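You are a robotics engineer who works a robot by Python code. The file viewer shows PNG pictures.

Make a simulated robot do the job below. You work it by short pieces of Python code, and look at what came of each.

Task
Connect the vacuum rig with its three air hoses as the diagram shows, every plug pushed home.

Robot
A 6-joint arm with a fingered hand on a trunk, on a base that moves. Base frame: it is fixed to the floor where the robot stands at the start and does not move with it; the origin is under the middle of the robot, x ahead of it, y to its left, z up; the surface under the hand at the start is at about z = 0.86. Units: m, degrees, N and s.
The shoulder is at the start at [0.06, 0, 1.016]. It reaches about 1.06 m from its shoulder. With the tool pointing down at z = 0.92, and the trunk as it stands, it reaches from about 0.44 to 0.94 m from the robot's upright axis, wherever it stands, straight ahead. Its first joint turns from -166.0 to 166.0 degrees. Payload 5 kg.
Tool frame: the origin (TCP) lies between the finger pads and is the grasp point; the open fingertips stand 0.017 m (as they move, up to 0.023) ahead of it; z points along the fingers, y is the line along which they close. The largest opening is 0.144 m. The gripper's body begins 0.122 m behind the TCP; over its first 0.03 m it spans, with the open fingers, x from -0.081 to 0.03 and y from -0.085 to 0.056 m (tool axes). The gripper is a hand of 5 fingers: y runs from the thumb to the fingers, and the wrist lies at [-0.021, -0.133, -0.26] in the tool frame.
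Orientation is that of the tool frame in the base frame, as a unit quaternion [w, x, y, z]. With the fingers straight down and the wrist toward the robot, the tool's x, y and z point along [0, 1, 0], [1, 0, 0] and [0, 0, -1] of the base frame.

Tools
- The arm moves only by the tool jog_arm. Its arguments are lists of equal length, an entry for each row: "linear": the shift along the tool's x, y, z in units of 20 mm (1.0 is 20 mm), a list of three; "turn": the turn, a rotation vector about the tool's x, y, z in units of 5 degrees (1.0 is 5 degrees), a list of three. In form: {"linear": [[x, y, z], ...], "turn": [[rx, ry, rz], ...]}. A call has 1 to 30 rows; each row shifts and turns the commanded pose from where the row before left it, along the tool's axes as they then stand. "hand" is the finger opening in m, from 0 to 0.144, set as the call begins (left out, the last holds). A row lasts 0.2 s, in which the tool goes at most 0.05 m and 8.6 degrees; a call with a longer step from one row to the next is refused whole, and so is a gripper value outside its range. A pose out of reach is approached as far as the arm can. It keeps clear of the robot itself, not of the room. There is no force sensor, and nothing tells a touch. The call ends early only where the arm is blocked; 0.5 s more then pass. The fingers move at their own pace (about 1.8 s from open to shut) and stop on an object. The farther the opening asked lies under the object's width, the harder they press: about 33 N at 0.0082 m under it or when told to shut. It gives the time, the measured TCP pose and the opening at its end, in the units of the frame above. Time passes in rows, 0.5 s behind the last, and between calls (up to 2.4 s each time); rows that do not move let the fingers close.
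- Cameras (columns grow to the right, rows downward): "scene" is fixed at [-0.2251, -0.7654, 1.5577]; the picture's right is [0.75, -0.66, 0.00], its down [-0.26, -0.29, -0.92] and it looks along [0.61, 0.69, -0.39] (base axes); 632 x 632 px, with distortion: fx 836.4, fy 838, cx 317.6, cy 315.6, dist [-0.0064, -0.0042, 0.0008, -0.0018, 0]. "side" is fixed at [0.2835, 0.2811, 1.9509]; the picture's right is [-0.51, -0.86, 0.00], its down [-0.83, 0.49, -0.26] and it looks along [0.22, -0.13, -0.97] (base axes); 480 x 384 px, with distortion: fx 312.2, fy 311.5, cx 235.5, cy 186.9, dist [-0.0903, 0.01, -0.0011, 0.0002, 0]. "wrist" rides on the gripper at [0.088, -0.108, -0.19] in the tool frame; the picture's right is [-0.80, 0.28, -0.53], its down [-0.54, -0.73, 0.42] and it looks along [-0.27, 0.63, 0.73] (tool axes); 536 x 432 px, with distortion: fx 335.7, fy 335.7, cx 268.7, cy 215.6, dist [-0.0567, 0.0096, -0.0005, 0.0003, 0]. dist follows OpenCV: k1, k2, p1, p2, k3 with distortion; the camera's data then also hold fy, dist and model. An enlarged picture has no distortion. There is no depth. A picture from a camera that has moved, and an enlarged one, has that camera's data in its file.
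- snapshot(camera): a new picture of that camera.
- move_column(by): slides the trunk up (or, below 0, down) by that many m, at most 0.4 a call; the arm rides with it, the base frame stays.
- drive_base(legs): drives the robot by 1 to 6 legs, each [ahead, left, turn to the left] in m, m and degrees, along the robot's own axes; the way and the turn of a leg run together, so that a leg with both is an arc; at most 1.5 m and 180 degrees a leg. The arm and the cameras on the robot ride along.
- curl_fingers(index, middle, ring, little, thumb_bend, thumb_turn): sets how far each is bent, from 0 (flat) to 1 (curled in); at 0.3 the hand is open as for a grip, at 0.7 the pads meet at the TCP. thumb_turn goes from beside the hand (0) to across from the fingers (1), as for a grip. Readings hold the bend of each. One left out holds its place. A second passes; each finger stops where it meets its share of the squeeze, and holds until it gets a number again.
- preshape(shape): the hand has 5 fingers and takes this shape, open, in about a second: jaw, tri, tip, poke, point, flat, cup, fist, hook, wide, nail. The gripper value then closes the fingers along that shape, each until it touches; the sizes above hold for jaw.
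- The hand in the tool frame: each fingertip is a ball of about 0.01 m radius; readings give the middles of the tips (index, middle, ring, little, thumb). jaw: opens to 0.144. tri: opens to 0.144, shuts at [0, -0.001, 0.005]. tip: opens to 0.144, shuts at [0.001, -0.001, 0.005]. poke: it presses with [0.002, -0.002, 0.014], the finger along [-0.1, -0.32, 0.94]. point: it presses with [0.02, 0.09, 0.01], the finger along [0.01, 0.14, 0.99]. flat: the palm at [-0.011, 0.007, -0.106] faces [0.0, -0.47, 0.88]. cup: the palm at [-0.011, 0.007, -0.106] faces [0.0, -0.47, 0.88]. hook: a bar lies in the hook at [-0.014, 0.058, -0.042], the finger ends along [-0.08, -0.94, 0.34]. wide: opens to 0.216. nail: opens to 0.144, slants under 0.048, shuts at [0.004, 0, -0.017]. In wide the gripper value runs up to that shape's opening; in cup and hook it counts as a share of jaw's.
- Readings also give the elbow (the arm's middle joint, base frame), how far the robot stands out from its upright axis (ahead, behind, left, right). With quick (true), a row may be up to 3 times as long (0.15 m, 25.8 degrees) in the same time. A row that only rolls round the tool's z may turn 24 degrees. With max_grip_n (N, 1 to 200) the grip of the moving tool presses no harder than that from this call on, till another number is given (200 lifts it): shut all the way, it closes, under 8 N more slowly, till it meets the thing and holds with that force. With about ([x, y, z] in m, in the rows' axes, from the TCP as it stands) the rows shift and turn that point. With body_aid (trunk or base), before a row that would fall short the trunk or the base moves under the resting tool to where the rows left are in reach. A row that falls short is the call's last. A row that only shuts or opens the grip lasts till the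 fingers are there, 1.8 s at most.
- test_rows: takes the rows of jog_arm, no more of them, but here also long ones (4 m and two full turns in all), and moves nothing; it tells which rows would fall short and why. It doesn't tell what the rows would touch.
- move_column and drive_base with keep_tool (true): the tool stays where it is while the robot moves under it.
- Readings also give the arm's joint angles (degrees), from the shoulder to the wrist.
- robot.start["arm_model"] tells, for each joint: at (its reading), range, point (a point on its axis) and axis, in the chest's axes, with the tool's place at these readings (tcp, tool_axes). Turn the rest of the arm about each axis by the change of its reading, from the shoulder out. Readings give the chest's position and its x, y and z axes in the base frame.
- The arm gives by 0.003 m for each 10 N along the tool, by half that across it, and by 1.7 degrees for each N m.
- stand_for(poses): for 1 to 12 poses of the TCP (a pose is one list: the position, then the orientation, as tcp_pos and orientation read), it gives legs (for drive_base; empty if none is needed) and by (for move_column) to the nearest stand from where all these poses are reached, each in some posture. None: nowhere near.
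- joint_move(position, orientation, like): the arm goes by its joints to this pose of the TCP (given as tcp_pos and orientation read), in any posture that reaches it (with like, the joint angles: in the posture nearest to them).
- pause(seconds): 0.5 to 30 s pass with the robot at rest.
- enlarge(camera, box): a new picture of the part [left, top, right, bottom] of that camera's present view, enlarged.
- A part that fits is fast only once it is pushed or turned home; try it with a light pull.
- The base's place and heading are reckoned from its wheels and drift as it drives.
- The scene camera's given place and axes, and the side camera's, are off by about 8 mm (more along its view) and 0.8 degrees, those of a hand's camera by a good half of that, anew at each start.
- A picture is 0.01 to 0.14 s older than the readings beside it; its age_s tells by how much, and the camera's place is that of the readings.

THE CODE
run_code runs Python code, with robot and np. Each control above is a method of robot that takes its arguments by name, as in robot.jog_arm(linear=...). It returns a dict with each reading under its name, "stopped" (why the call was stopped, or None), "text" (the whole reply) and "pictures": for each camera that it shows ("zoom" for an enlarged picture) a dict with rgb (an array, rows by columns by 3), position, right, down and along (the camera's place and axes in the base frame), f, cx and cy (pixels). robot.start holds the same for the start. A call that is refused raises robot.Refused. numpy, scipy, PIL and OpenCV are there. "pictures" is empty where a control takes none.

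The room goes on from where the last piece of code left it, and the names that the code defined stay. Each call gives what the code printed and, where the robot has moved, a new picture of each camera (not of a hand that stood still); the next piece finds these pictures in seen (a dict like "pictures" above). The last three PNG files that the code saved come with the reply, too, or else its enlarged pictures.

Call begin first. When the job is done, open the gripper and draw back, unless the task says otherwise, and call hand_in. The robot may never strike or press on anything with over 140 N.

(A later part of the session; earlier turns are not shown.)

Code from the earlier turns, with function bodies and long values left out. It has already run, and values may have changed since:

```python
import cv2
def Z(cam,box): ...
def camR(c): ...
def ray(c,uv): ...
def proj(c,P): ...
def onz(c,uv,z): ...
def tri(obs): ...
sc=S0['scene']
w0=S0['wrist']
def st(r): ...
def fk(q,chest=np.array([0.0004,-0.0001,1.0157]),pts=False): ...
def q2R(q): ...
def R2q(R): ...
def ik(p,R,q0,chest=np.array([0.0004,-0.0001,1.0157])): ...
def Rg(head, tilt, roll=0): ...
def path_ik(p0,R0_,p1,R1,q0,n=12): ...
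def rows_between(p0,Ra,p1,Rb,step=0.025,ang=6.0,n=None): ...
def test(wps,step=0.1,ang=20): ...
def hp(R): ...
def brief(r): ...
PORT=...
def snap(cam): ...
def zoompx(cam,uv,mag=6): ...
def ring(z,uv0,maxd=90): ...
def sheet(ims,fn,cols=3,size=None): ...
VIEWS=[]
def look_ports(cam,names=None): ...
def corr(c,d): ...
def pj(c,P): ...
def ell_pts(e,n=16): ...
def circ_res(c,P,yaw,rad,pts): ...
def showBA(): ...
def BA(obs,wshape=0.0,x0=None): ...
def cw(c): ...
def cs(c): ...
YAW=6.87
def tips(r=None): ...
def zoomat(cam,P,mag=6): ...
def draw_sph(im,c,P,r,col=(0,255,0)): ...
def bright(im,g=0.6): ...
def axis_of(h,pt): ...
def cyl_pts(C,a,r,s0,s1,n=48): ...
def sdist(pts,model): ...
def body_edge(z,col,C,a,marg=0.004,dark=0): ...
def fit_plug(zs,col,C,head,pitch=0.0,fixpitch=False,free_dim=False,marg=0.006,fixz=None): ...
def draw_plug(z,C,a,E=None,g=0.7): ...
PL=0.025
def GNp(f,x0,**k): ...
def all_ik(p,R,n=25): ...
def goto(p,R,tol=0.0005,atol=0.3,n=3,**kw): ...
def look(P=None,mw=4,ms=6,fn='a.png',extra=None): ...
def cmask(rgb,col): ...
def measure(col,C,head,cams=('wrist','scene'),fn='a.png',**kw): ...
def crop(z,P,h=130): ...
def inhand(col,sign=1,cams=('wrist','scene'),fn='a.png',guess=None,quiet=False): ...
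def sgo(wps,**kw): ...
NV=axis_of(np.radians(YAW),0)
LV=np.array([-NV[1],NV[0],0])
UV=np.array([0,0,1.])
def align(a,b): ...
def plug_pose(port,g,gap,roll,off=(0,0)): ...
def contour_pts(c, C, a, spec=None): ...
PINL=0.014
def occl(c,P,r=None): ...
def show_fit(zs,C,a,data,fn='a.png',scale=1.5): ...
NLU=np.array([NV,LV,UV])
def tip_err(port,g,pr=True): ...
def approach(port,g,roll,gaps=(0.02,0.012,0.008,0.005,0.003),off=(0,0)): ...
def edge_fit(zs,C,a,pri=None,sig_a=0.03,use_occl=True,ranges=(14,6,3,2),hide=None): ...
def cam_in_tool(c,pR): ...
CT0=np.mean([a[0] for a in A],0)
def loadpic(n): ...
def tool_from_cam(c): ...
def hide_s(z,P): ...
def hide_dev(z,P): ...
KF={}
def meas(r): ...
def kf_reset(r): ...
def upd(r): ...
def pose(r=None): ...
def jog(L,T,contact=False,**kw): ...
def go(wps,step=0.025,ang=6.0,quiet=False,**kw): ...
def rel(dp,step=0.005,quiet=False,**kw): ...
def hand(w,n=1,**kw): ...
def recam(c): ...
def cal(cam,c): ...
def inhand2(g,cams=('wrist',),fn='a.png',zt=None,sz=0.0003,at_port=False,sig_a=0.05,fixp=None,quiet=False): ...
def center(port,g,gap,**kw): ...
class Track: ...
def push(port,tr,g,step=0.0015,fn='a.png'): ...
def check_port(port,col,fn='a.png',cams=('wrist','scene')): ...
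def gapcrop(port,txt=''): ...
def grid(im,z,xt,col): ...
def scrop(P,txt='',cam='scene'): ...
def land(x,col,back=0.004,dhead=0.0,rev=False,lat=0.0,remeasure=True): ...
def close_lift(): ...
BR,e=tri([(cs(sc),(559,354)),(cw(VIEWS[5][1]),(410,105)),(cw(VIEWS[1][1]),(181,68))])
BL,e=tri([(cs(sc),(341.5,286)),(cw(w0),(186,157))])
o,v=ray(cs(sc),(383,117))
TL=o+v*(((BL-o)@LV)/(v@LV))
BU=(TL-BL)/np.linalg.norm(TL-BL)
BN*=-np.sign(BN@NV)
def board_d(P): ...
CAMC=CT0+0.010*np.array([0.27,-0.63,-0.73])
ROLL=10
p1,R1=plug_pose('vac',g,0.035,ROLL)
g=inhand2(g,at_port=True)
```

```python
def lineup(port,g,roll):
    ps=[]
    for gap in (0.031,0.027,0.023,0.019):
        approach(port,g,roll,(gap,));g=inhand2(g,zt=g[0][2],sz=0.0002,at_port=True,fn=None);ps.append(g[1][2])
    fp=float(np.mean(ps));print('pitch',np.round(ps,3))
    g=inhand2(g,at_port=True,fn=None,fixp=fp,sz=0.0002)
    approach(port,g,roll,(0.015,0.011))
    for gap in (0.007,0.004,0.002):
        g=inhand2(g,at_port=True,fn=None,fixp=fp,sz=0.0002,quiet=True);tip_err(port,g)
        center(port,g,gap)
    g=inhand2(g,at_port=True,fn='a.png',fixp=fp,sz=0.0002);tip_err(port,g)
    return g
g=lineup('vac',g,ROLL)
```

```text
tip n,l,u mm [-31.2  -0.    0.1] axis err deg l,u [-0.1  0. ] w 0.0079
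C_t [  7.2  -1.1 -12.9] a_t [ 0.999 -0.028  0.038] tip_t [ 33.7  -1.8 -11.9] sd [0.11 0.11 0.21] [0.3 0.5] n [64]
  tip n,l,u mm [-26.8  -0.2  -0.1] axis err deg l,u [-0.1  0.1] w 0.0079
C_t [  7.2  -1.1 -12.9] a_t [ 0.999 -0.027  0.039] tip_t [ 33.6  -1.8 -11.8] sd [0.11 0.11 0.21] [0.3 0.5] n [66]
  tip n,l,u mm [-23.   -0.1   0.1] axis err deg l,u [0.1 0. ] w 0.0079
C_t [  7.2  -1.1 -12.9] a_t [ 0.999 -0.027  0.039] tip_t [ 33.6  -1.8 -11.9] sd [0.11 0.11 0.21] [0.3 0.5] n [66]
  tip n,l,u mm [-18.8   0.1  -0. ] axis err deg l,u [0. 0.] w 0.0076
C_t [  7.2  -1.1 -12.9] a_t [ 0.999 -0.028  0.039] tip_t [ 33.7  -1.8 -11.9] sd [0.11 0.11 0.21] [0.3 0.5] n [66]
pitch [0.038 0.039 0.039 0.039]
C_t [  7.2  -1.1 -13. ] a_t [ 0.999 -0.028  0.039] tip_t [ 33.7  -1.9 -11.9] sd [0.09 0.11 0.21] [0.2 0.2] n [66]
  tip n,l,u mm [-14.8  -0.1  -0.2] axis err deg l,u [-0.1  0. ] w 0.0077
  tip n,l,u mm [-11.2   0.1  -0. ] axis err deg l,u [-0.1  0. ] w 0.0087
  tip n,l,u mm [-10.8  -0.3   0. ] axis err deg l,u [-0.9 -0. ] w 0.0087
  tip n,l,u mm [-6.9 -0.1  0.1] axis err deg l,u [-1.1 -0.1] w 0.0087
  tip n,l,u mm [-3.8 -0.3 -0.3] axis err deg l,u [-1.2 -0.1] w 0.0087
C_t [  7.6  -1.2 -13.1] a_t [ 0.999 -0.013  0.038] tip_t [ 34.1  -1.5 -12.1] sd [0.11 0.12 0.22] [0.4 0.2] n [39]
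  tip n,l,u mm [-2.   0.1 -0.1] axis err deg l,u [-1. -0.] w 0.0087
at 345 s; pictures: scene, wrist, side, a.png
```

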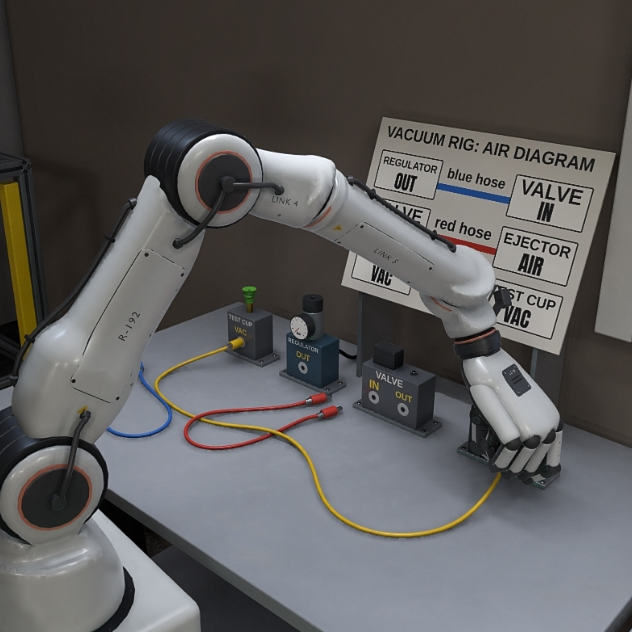

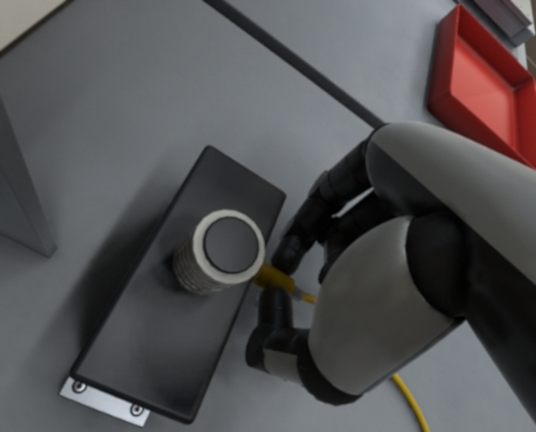

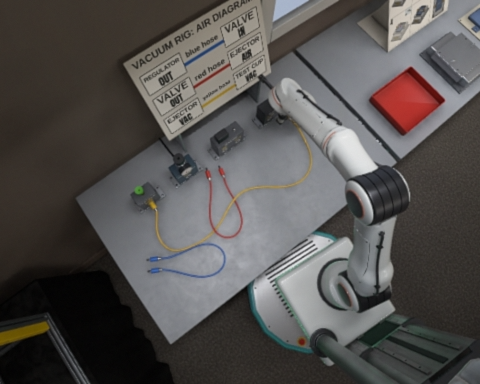

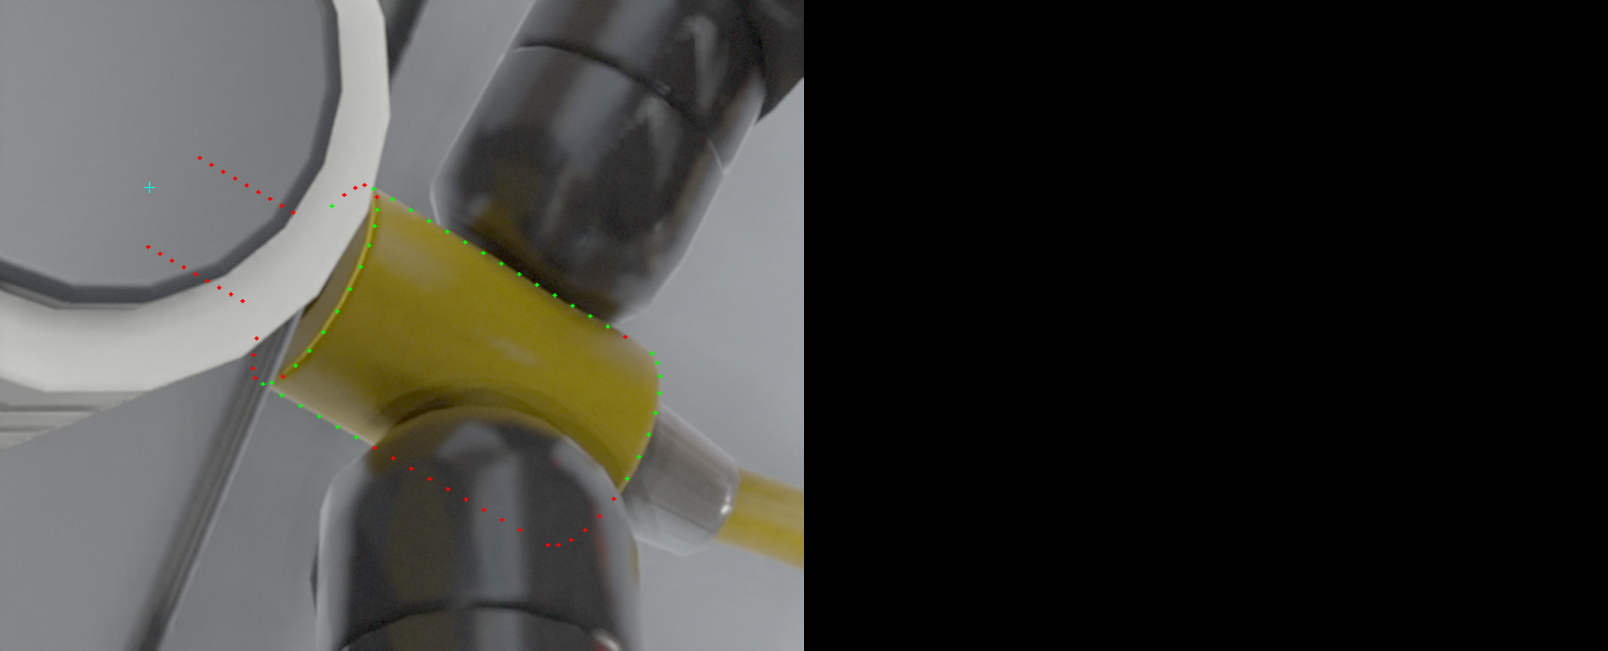

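```python
tr=Track((208,149),0.938)
for k in range(7):
    g,dep,lag=push('vac',tr,g,0.002)
    if lag<-1.6 or dep>13.5: break
```

```text
C_t [  7.9  -1.2 -13.1] cmd [ 0.3  0.1 -0. ] seen lag [ 0.7 -0.2] 1.0 read lag [0.4 0.3 0.9] DEPTH 1.0 w 0.0087
   C_t [  7.8  -1.2 -13.2] cmd [ 2.2  0.1 -0. ] seen lag [0.9 0.2] 1.0 read lag [-0.4  0.4  1.2] DEPTH 3.1 w 0.0082
   C_t [  7.6  -1.3 -13.2] cmd [4.1 0.1 0. ] seen lag [0.2 0.7] 1.0 read lag [-1.1  0.3  0.1] DEPTH 4.3 w 0.0082
   C_t [  7.3  -1.2 -13.2] cmd [5.8 0.1 0. ] seen lag [-0.3  0.5] 1.0 read lag [-1.3 -0.   0.2] DEPTH 5.5 w 0.0082
   C_t [  7.4  -1.3 -13.2] cmd [7.8 0.2 0.1] seen lag [0.2 0.9] 1.0 read lag [-0.6  0.5  0.8] DEPTH 8.1 w 0.0082
   C_t [  7.1  -1.4 -13.2] cmd [9.5 0.3 0.1] seen lag [-0.4  0.6] 1.0 read lag [-1.7  1.   0.3] DEPTH 9.2 w 0.0082
   C_t [  6.4  -1.6 -13.3] cmd [10.9  0.5  0.1] seen lag [-1.2  0.8] 0.99 read lag [-1.5  0.6 -0. ] DEPTH 9.7 w 0.0081
at 348 s; pictures: scene, wrist, side, a.png
```

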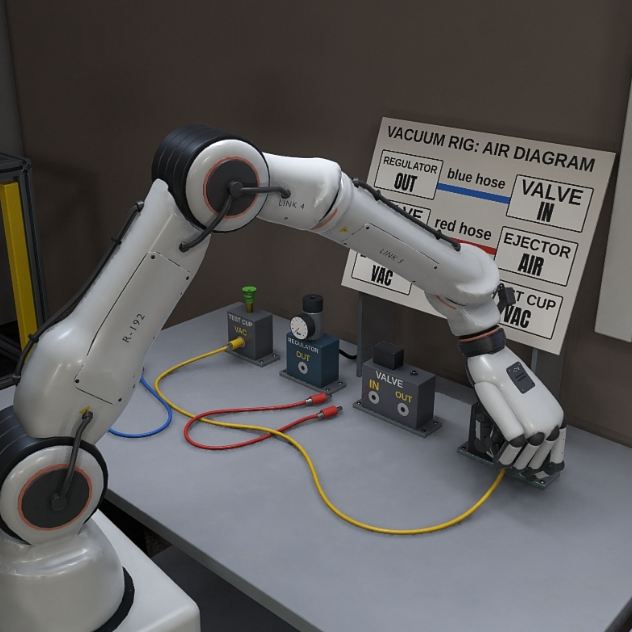

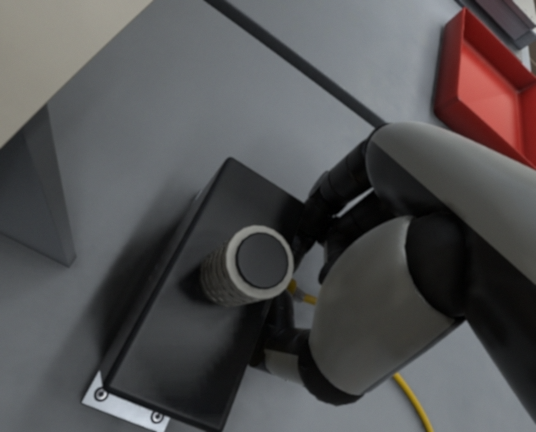

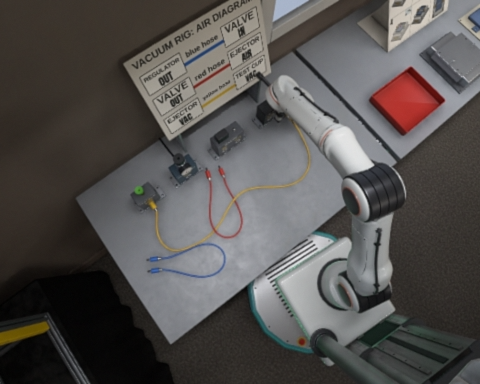

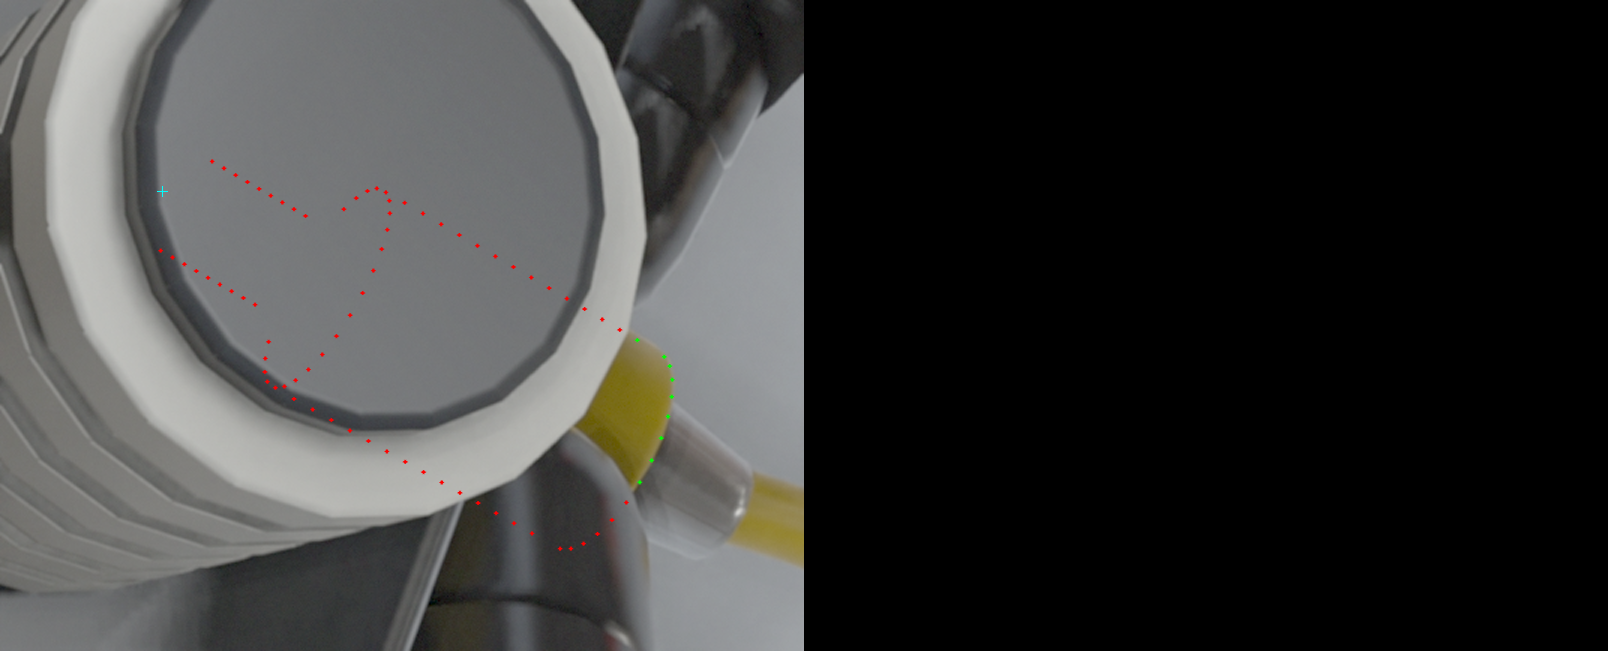

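```python
NB=np.array([0.0037,-0.001,-0.0163])
def to_ferrule(port,roll,depth=0.0097,tilt=0):
    rel(-0.001*NV,contact=True,quiet=True)
    hand(0.026,n=2,max_grip_n=5)
    R=Rg(YAW,tilt,roll);S=PORT[port]-NV*(PINL-depth+PL)
    for b in (-0.003,0.003,0.009): go((S-b*NV-R@NB,R),step=0.004,ang=2,quiet=True)
    print(NLU@(tips()[[0,4]]-PORT[port]).T*1000)
to_ferrule('vac',ROLL)
zs=look(PORT['vac']-0.035*NV,5,6,fn='b.png')
hand(0.0,n=4,max_grip_n=8)
zs=look(PORT['vac']-0.035*NV,5,6,fn='a.png')
```

```text
t 350.6 w 0.0256 tips_t [0.003, 0.0235, -0.0152] [0.003, -0.0251, -0.0172] lag [ 0.3  0.4 -0.3]
[[-39.0018 -39.034 ]
 [-23.7211  23.79  ]
 [ -5.4636   4.9604]]
t 355.2 w 0.0036 tips_t [0.0053, 0.0109, -0.0147] [0.0033, -0.0156, -0.0181] lag [0.2 0.6 0.1]
at 355 s; pictures: scene, wrist, side, b.png, a.png
```

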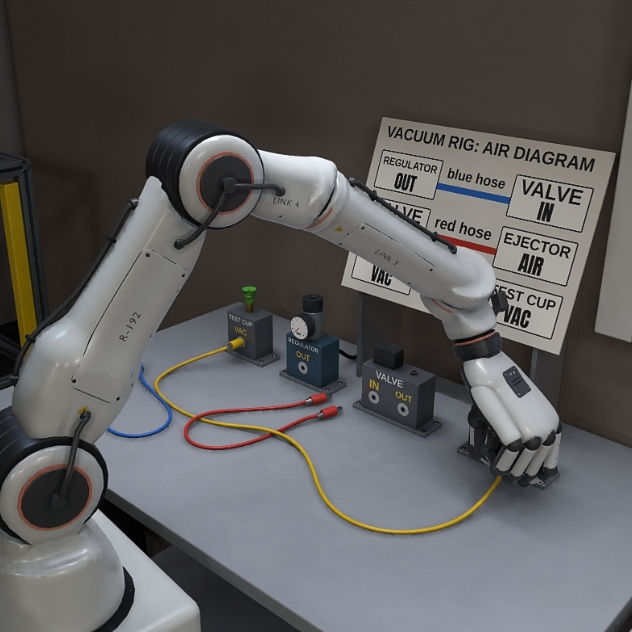

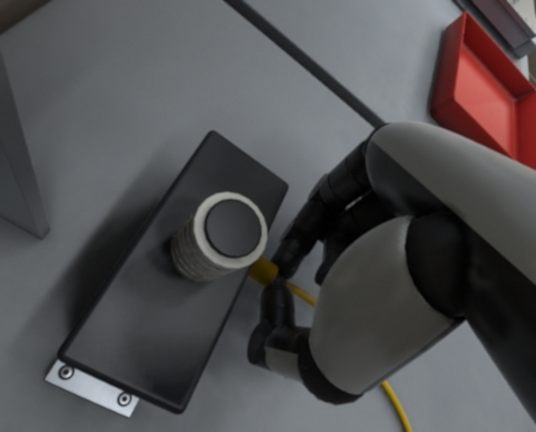

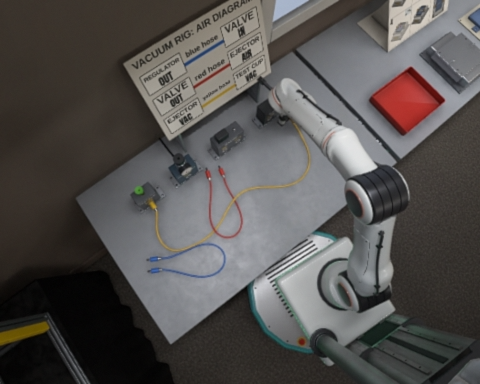

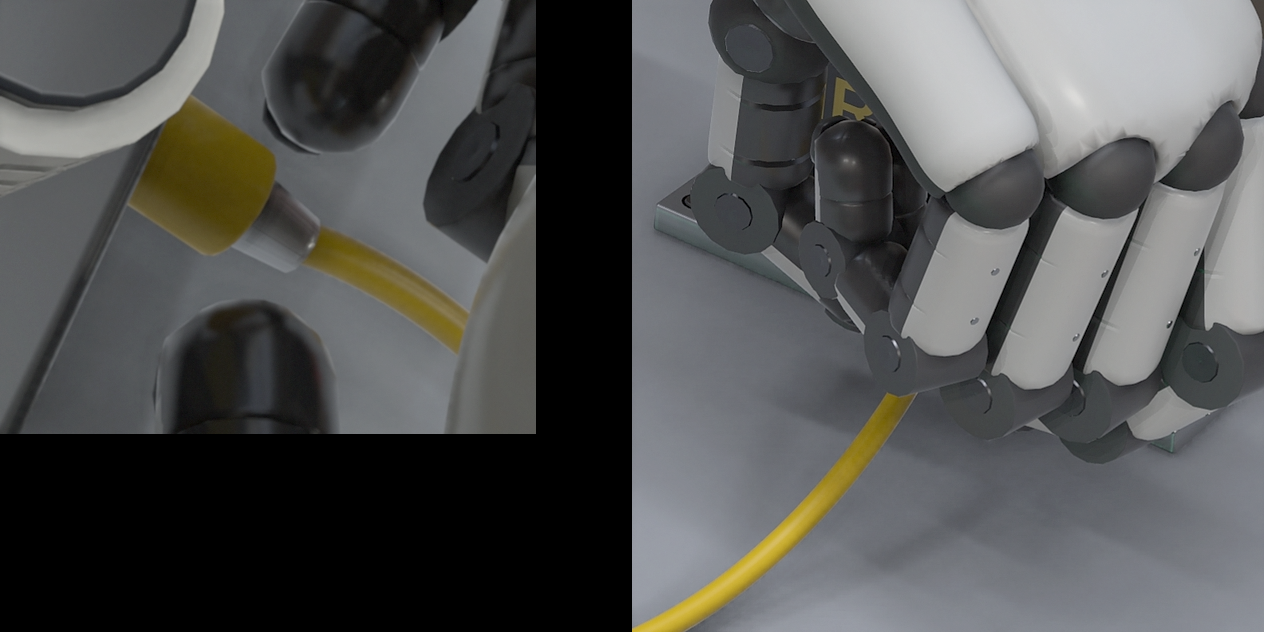

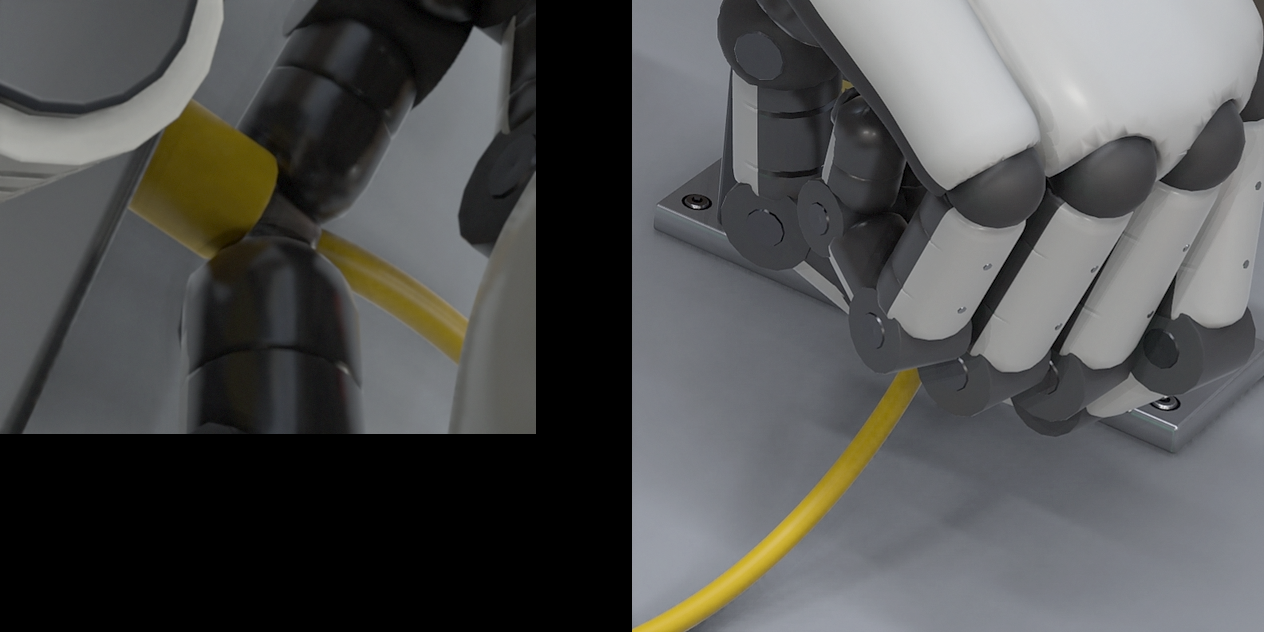

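```python
def push_home(port,n=9,maxlag=0.0075,F=12,step=0.0015):
    hand(0.0,n=2,max_grip_n=F);ims=[];lags=[]
    def cr(txt):
        z=zoomat('wrist',PORT[port]-0.03*NV,5);im=bright(z['rgb'],0.5)[40:370,60:480].copy();cv2.putText(im,txt,(5,320),0,0.6,(0,255,0),2);return im
    ims.append(cr('0'))
    for k in range(n):
        r=rel(step*NV,contact=True,quiet=True);lg=NLU@KF['lag']*1000;lags.append(lg[0])
        p,R=pose();bn=(p+KF['lag']+R@NB-PORT[port])@NV*1000
        print(k,'lag',lg.round(1),'pinch n',round(bn,1),'w',r['gripper_width'],r['fingertips'][0],r['fingertips'][4])
        ims.append(cr('%.1f lag %.1f'%(step*1000*(k+1),lg[0])))
        if lg[0]<-maxlag*1000 or np.abs(lg[1:]).max()>3.5 or r['gripper_width']>0.009: break
    sheet(ims,'a.png',4)
push_home('vac',n=7)
```

```text
t 355.8 w 0.0031 tips_t [0.0053, 0.0109, -0.0147] [0.0033, -0.0156, -0.0181] lag [ 0.2  0.5 -0. ]
0 lag [-0.9  0.9  0.2] pinch n -37.7 w 0.0024 [0.0053, 0.0109, -0.0147] [0.0022, -0.0145, -0.0182]
1 lag [-1.9  0.8  0.5] pinch n -37.2 w 0.0016 [0.0057, 0.0103, -0.0149] [0.0022, -0.0145, -0.0182]
2 lag [-2.9  0.5  0.8] pinch n -36.7 w 0.0015 [0.0057, 0.0103, -0.0149] [0.0022, -0.0146, -0.0169]
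3 lag [-3.5 -0.7  0.4] pinch n -35.8 w 0.0018 [0.0057, 0.0103, -0.0149] [0.0022, -0.0146, -0.0169]
4 lag [-5.  -0.8  0.8] pinch n -35.8 w 0.0017 [0.0048, 0.0104, -0.0152] [0.0022, -0.0146, -0.0169]
5 lag [-2.8 -0.5  0.3] pinch n -32.2 w 0.0017 [0.0048, 0.0101, -0.0157] [0.0022, -0.0146, -0.0169]
6 lag [-4.8  0.1  0.2] pinch n -32.6 w 0.0017 [0.0053, 0.0108, -0.0155] [0.0022, -0.0146, -0.0169]
at 359 s; pictures: scene, wrist, side, a.png
```

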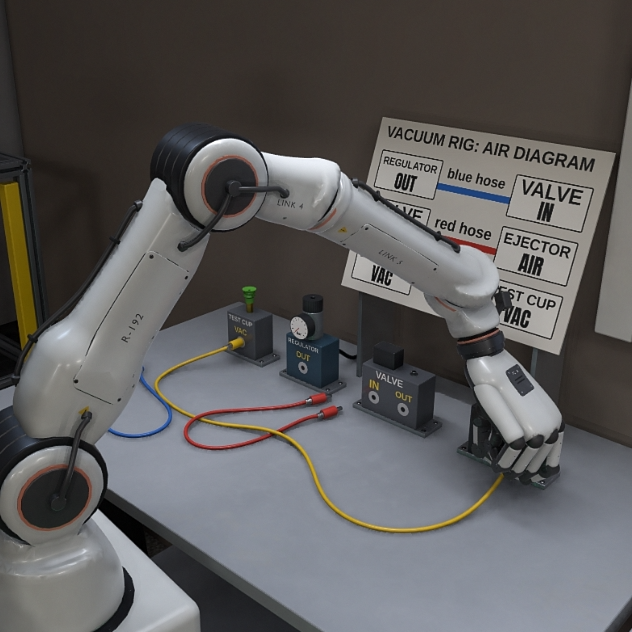

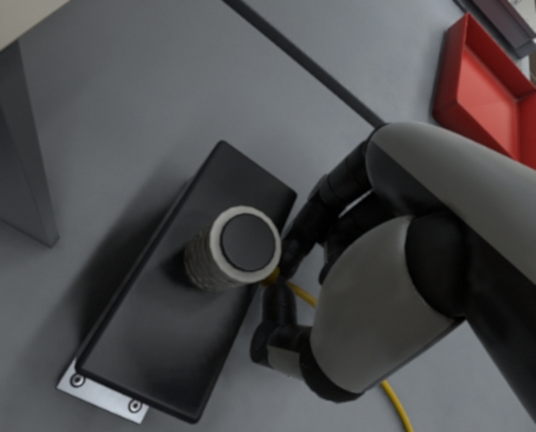

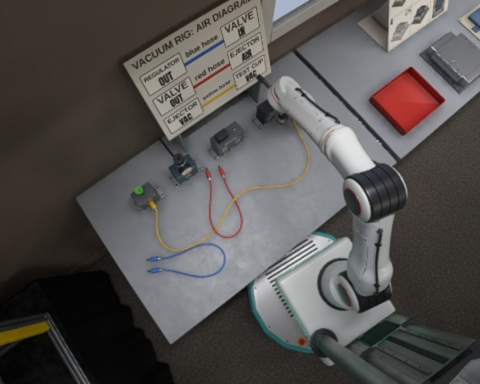

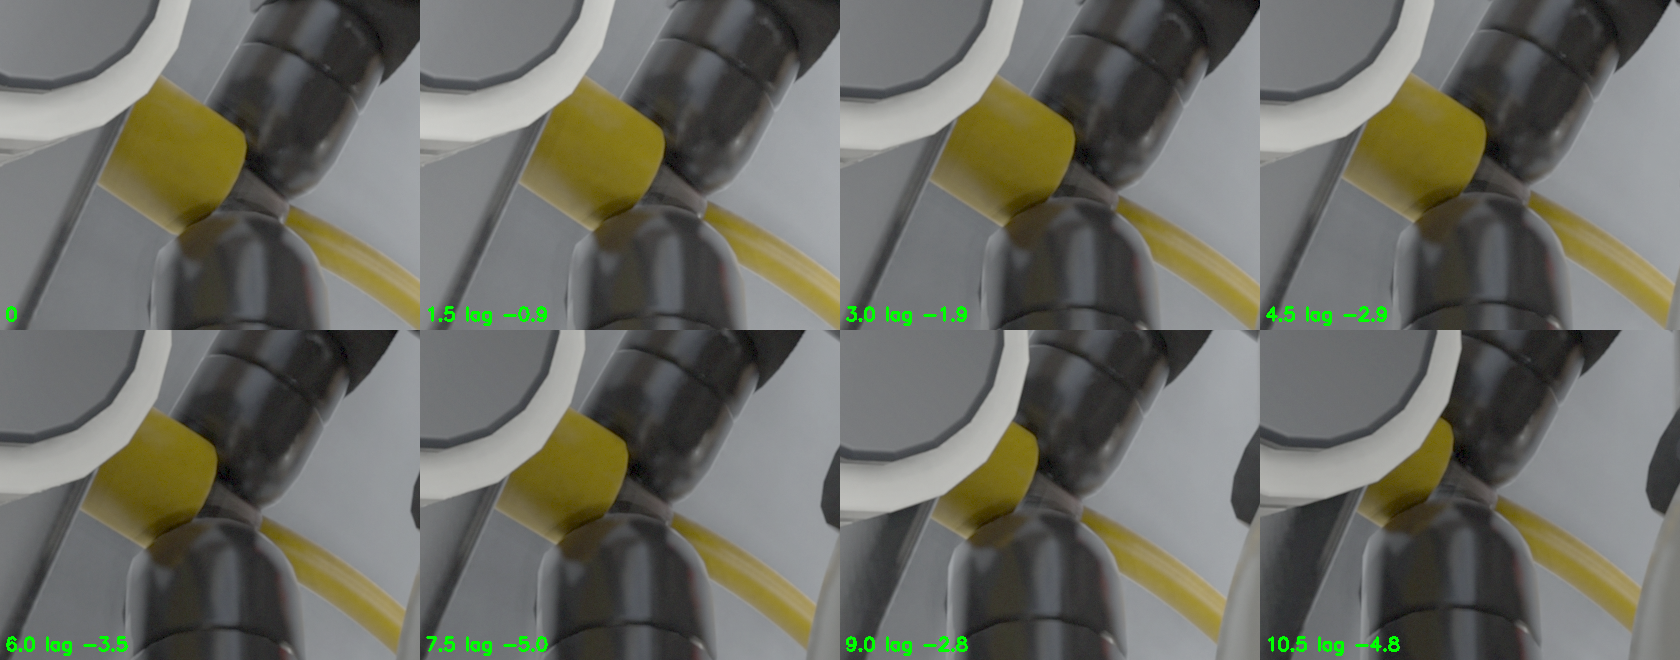

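```python
rel(0.001*NV,contact=True)
def leave(port):
    lg=KF['lag']@NV
    rel((lg-0.001)*NV,contact=True,quiet=True)
    hand(0.032,n=2,max_grip_n=5)
    p,R=pose()
    rel(-0.004*NV-0.03*R[:,2],step=0.006,quiet=True)
    rel(-0.03*NV+0.03*UV,step=0.008,quiet=True)
leave('vac')
sgo((PORT['vac']-0.14*NV+0.06*UV-0.01*LV,Rg(YAW,30)))
zs=check_port('vac','y')
```

```text
t 359.4 p [ 0.6654 -0.1705  0.8798] lag n,l,u mm [-4.7  0.2  0.7] w 0.0017 tips_t [0.0053, 0.0108, -0.0155] [0.0022, -0.0146, -0.0169]
t 361.4 w 0.0327 tips_t [0.0034, 0.0268, -0.0157] [0.0032, -0.028, -0.0186] lag [ 0.2 -1.   0.7]
t 366.5 p [ 0.5581 -0.1958  0.9565] h/t/r [ 7.26 30.12 -0.27] w 0.0327 J [14, -4, 0, 137, -83, 30, 136] chestz 1.0633 
   lag mm [-0.1 -0.2  0.4]
vac front face n,l,u mm [ 1.1 -0.2 -1.9] [ 6.5 -1.6] [201, 0]
at 366 s; pictures: scene, wrist, side, a.png
```

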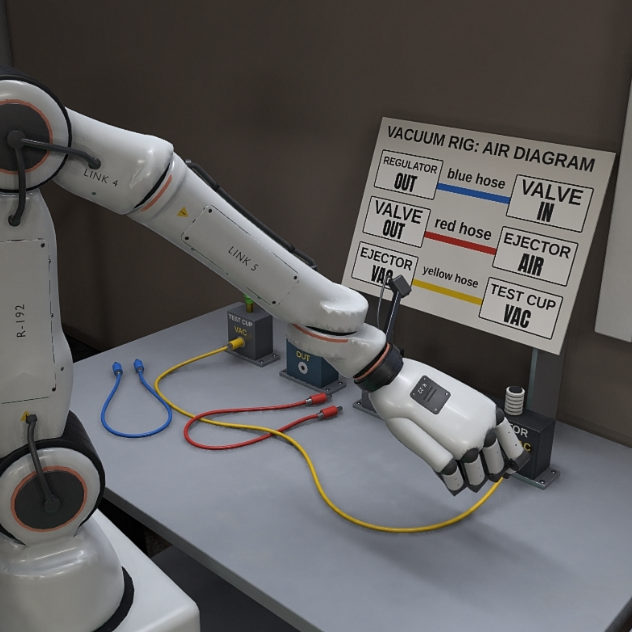

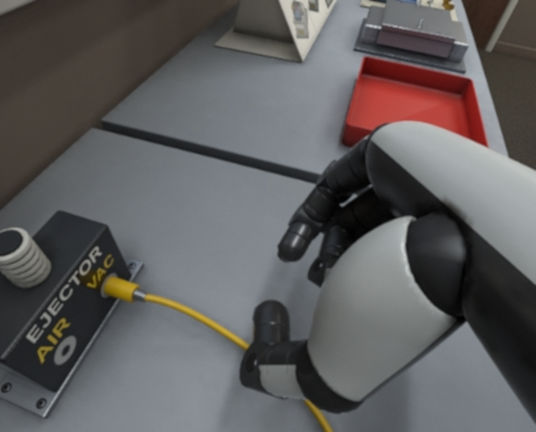

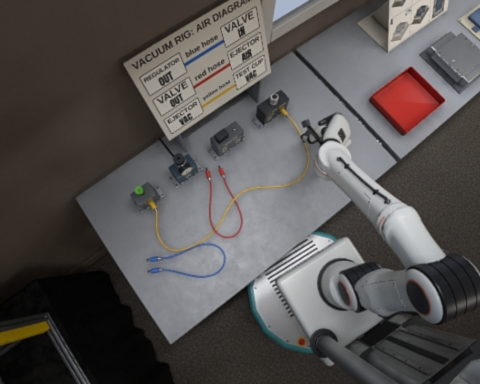

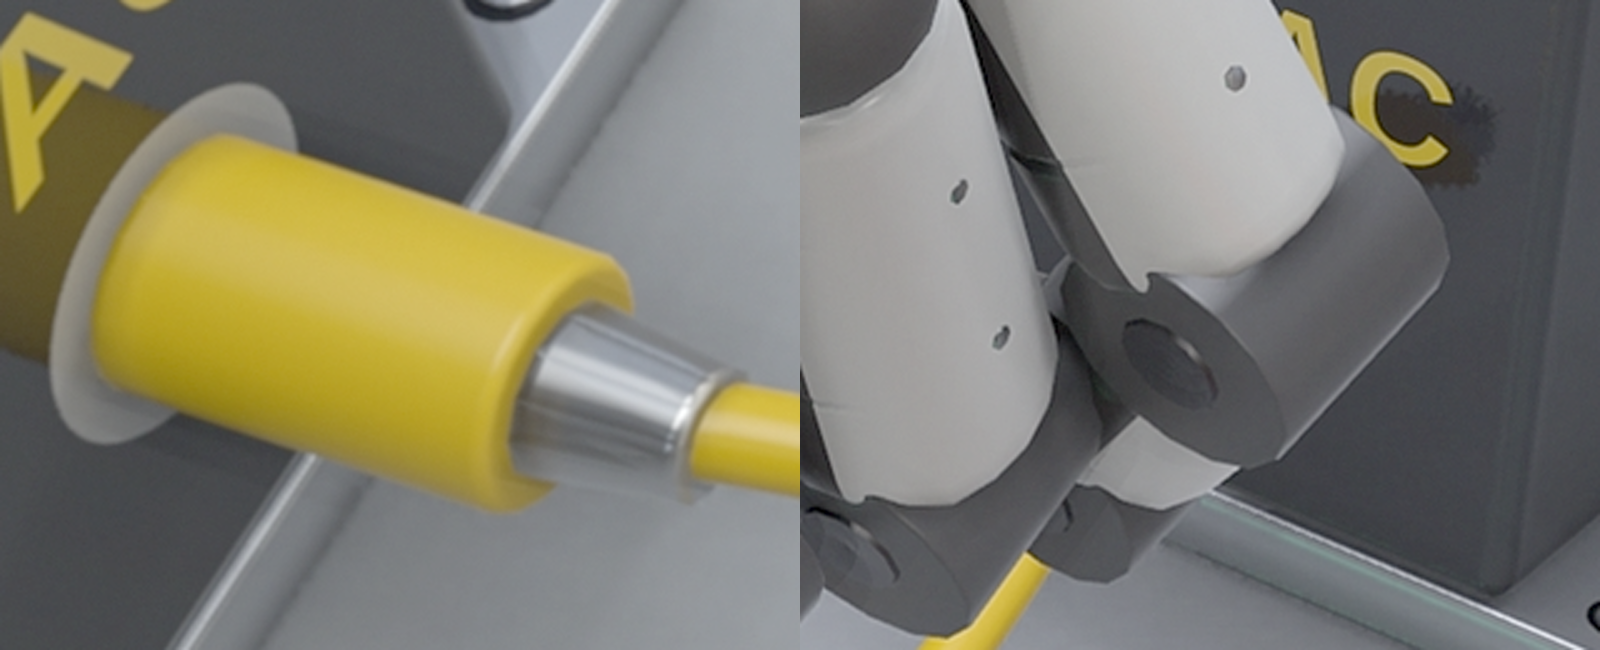

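```python
sgo([((0.55,-0.05,0.97),Rg(10,15)),((0.54,0.10,0.95),Rg(10,15))])
c=cal('wrist',snap('wrist'))
P1=onz(cs(sc),(318,398),0.868);P2=onz(cs(sc),(329,411),0.868);print(P1,P2)
z=Z('side',[160,130,300,250])
```

```text
t 370.3 p [0.5407 0.1004 0.9533] h/t/r [ 9.61 14.81  0.05] w 0.0327 J [-30, 6, 0, 120, -66, 75, 119] chestz 1.0644 
   lag mm [0.8 0.4 3.5]
[0.6259 0.1952 0.868 ] [0.6101 0.1493 0.868 ]
at 370 s; pictures: scene, wrist, side, 1052_zoom.png
```

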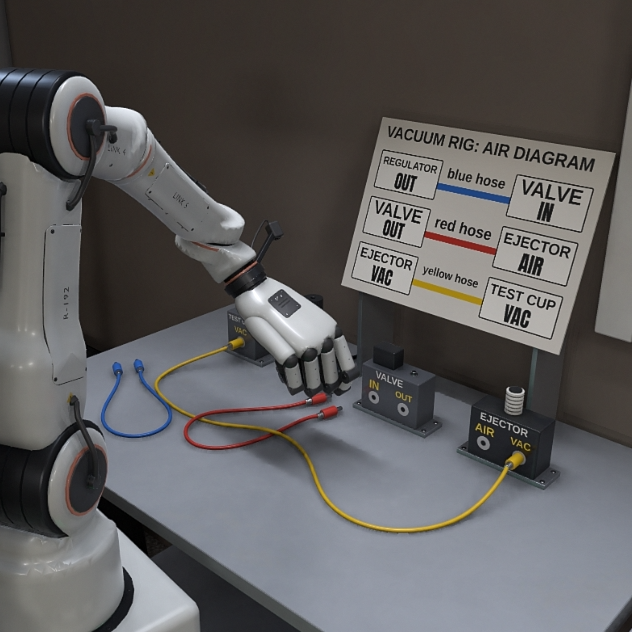

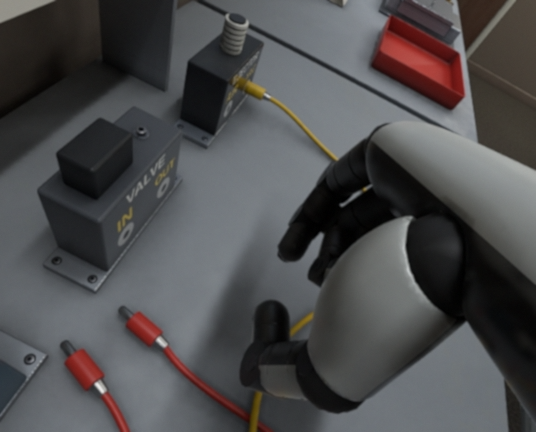

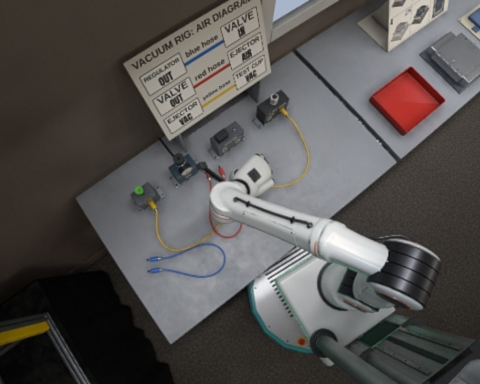

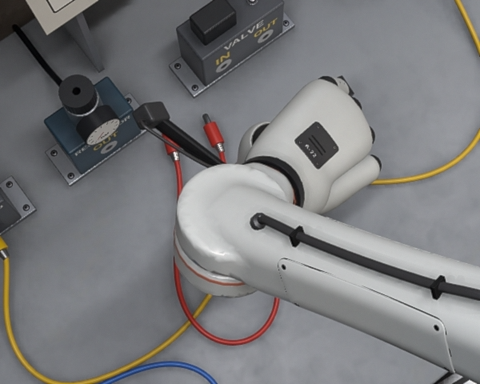

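```python
r1=measure('r',P1,-15,fixpitch=True,fn='a.png')
r2=measure('r',P2,-5,fixpitch=True,fn='b.png')
c=cal('wrist',snap('wrist'))
def nl(P,port='vin'): return (NLU@(np.array(P)-PORT[port])*1000).round(0)
print('r1',nl(r1[:3]),'r2',nl(r2[:3]),'reg',nl(PORT['reg']))
print('valve plate corner',nl(onz(c,(95,288),0.867)),'reg plate corner',nl(onz(c,(48,354),0.867)))
print('valve top corner',nl(tri([(c,(82,228)),(cs(sc),(362,363))])[0]))
print('gauge centre',nl(tri([(cs(sc),(299.5,327)),(cw(w0),(139,221))])[0],'reg'))
print('knob top',nl(tri([(cs(sc),(313,297)),(cw(w0),(157,188))])[0],'reg'))
```

```text
r C [0.6242 0.1932 0.8678] head,pitch [-14.   0.] n [196, 111]
r C [0.6075 0.1465 0.868 ] head,pitch [-6.2 -0. ] n [171, 118]
r1 [-28.  98. -28.] r2 [-50.  54. -28.] reg [  0. 160.  -0.]
valve plate corner [  3.  42. -29.] reg plate corner [  1. 100. -29.]
valve top corner [10. 34. 48.]
gauge centre [-7.  3. 79.]
knob top [ 25.   3. 125.]
at 370 s; pictures: a.png, b.png
```

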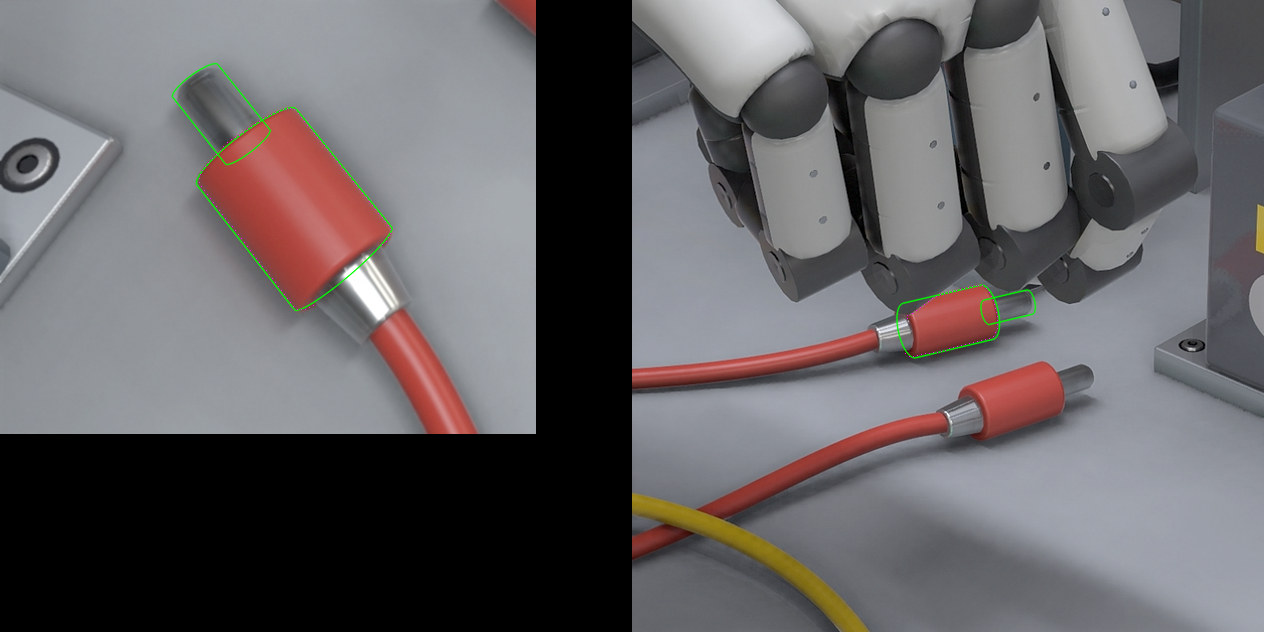

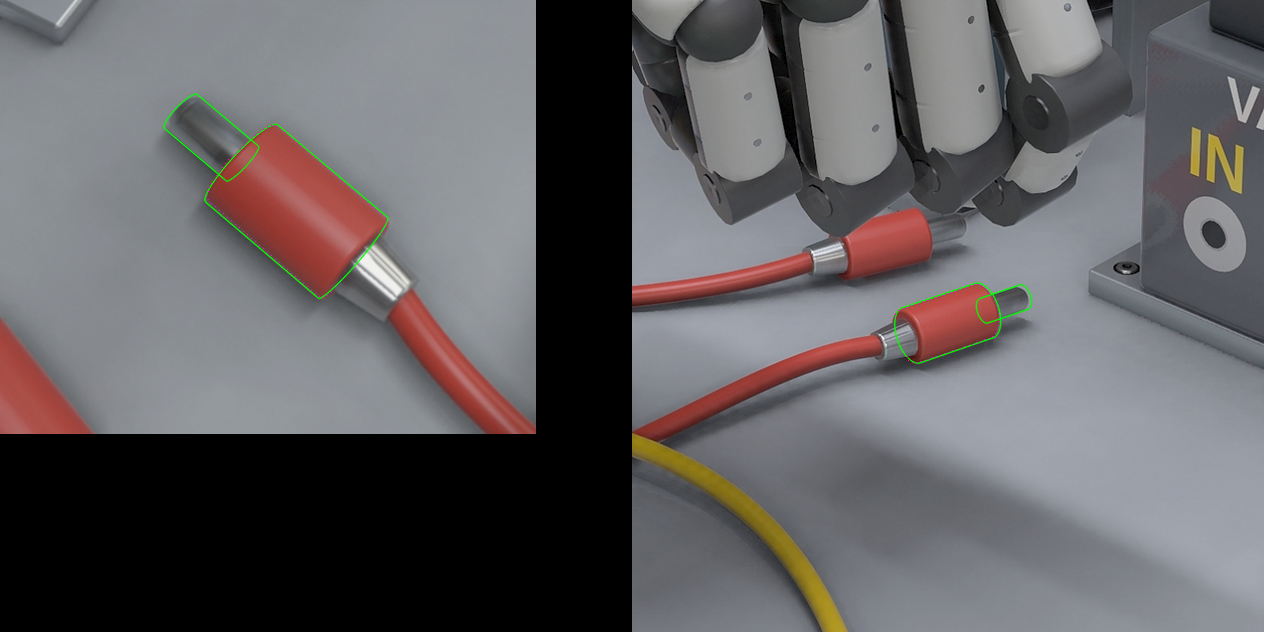

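```python
r=upd(robot.preshape(shape='poke'));print(r['fingertips'],r['bend'])
ti=np.array(r['fingertips'][0]);R=Rg(0,15)
a=axis_of(r2[3],0);l=np.array([-a[1],a[0],0])
G=r2[:3]-0.009*a+0.0235*l;G[2]=0.8745
print('cam clearance',board_d(G-R@ti+R@CAMC), 'tips z',(G-R@ti+np.array(r['fingertips'])@R.T)[:,2])
sgo((G+[0,0,0.04]-R@ti,R))
for h in (0.03,0.02,0.01,0.0): go((G+[0,0,h]-R@ti,R),quiet=True,step=0.006)
print(tips()[0],G)
d=axis_of(np.radians(-105),0)
rel(0.025*d,step=0.006)
zs=look(tips()[0],3,6)
```

```text
[[0.0037, 0.0051, 0.0056], [-0.0127, -0.0056, -0.0596], [-0.0361, -0.0092, -0.0745], [-0.0539, -0.0117, -0.0826], [0.0177, -0.0008, -0.0521]] [0.69, 0.9, 0.93, 0.93, 1.0, 0.91]
cam clearance 0.12077476841050785 tips z [0.8745 0.9332 0.9416 0.9448 0.9339]
t 373.4 p [0.5966 0.1771 0.9163] h/t/r [ 0.06 15.    0.08] w 0.0001 J [-35, 25, 0, 100, -65, 86, 124] chestz 1.0644 
   lag mm [ 0.7  1.5 -3.6]
[0.5996 0.1758 0.8756] [0.6011 0.1708 0.8745]
t 377.7 p [0.5892 0.152  0.8788] lag n,l,u mm [-0.7  1.4  0. ] w 0.0001 tips_t [0.0028, 0.0, 0.004] [0.009, -0.0053, -0.0582]
at 378 s; pictures: scene, wrist, side, a.png
```

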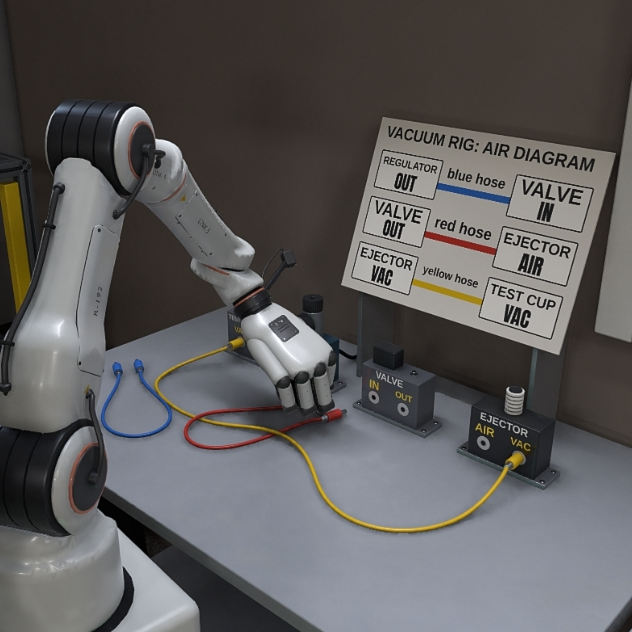

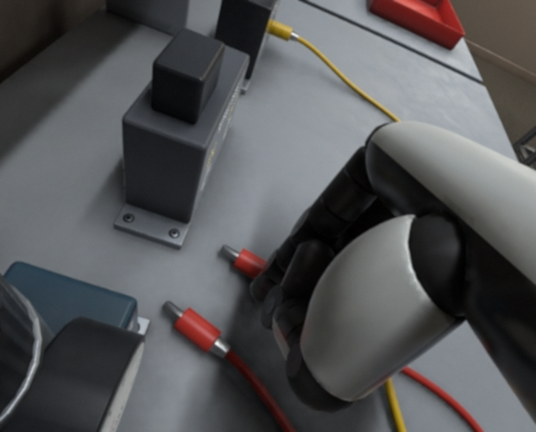

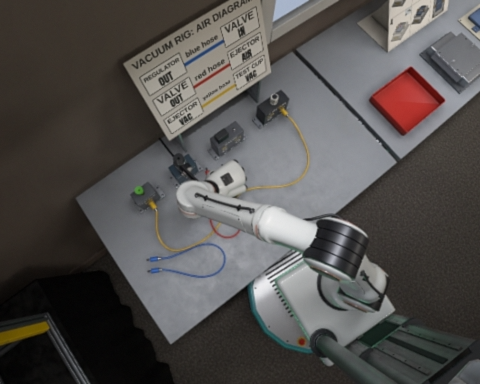

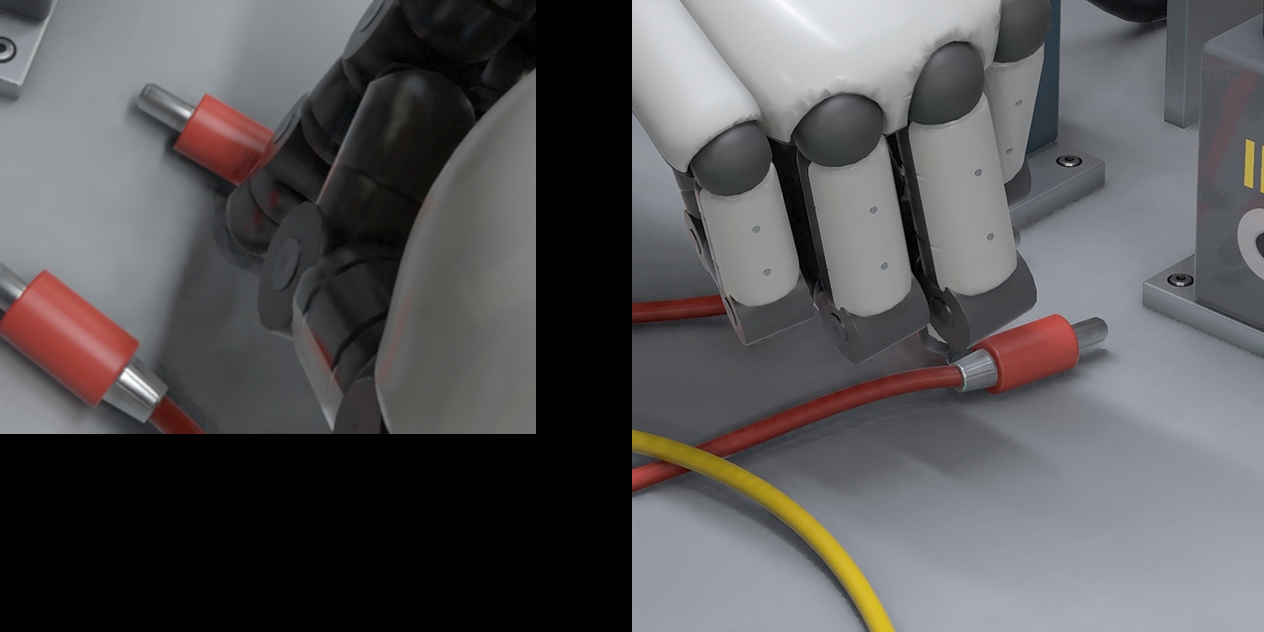

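```python
rel(0.035*axis_of(np.radians(-88),0),step=0.006)
rel([-0.005,0.004,0.04],step=0.01)
sgo(((0.54,0.08,0.95),Rg(10,10)))
upd(robot.preshape(shape='nail'));hand(0.028,n=3,max_grip_n=3)
def find(col,near,cam='wrist'):
    c=cal(cam,snap(cam));m=cmask(c['rgb'],col).astype(np.uint8);d=cv2.distanceTransform(m,cv2.DIST_L2,5)
    yy,xx=np.mgrid[:m.shape[0],:m.shape[1]];u=proj(c,near);dist=np.linalg.norm(near-c['position']);rad=0.025*c['f']/dist
    d=cv2.GaussianBlur(d,(0,0),2)*(np.hypot(xx-u[0],yy-u[1])<rad);y,x=np.unravel_index(d.argmax(),d.shape);return onz(c,(x,y),0.868)
P2=find('r',np.array([0.605,0.10,0.868]));P1=find('r',r1[:3]);print(P1,P2)
r1=measure('r',P1,-15,fixpitch=True,fn='a.png',fixz=0.8678)
r2=measure('r',P2,-5,fixpitch=True,fn='b.png',fixz=0.8678)
print('r1',nl(r1[:3]),'r2',nl(r2[:3]))
```

```text
t 379.4 p [0.5898 0.1168 0.8788] lag n,l,u mm [-1.6 -0.2  0. ] w 0.0001 tips_t [0.0028, 0.0, 0.004] [0.009, -0.0053, -0.0582]
t 381.1 p [0.5846 0.121  0.919 ] lag n,l,u mm [-0.4  0.4  0.5] w 0.0001 tips_t [0.0028, 0.0, 0.004] [0.009, -0.0053, -0.0582]
t 382.2 p [0.5385 0.0805 0.951 ] h/t/r [9.95 9.93 0.09] w 0.0001 J [-27, 7, 0, 119, -64, 77, 111] chestz 1.0644 
   lag mm [-2.6  0.9  1.7]
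t 385.5 w 0.0293 tips_t [0.0034, 0.0248, -0.0162] [0.0025, -0.0296, -0.0164] lag [-0.5 -0.9  0.1]
[0.6261 0.1935 0.868 ] [0.6006 0.1003 0.868 ]
r C [0.6242 0.1938 0.8677] head,pitch [-14.4  -0. ] n [216, 75]
r C [0.602  0.0995 0.8677] head,pitch [-6.9 -0. ] n [164, 121]
r1 [-28.  99. -29.] r2 [-61.   8. -29.]
at 386 s; pictures: scene, wrist, side, a.png, b.png
```

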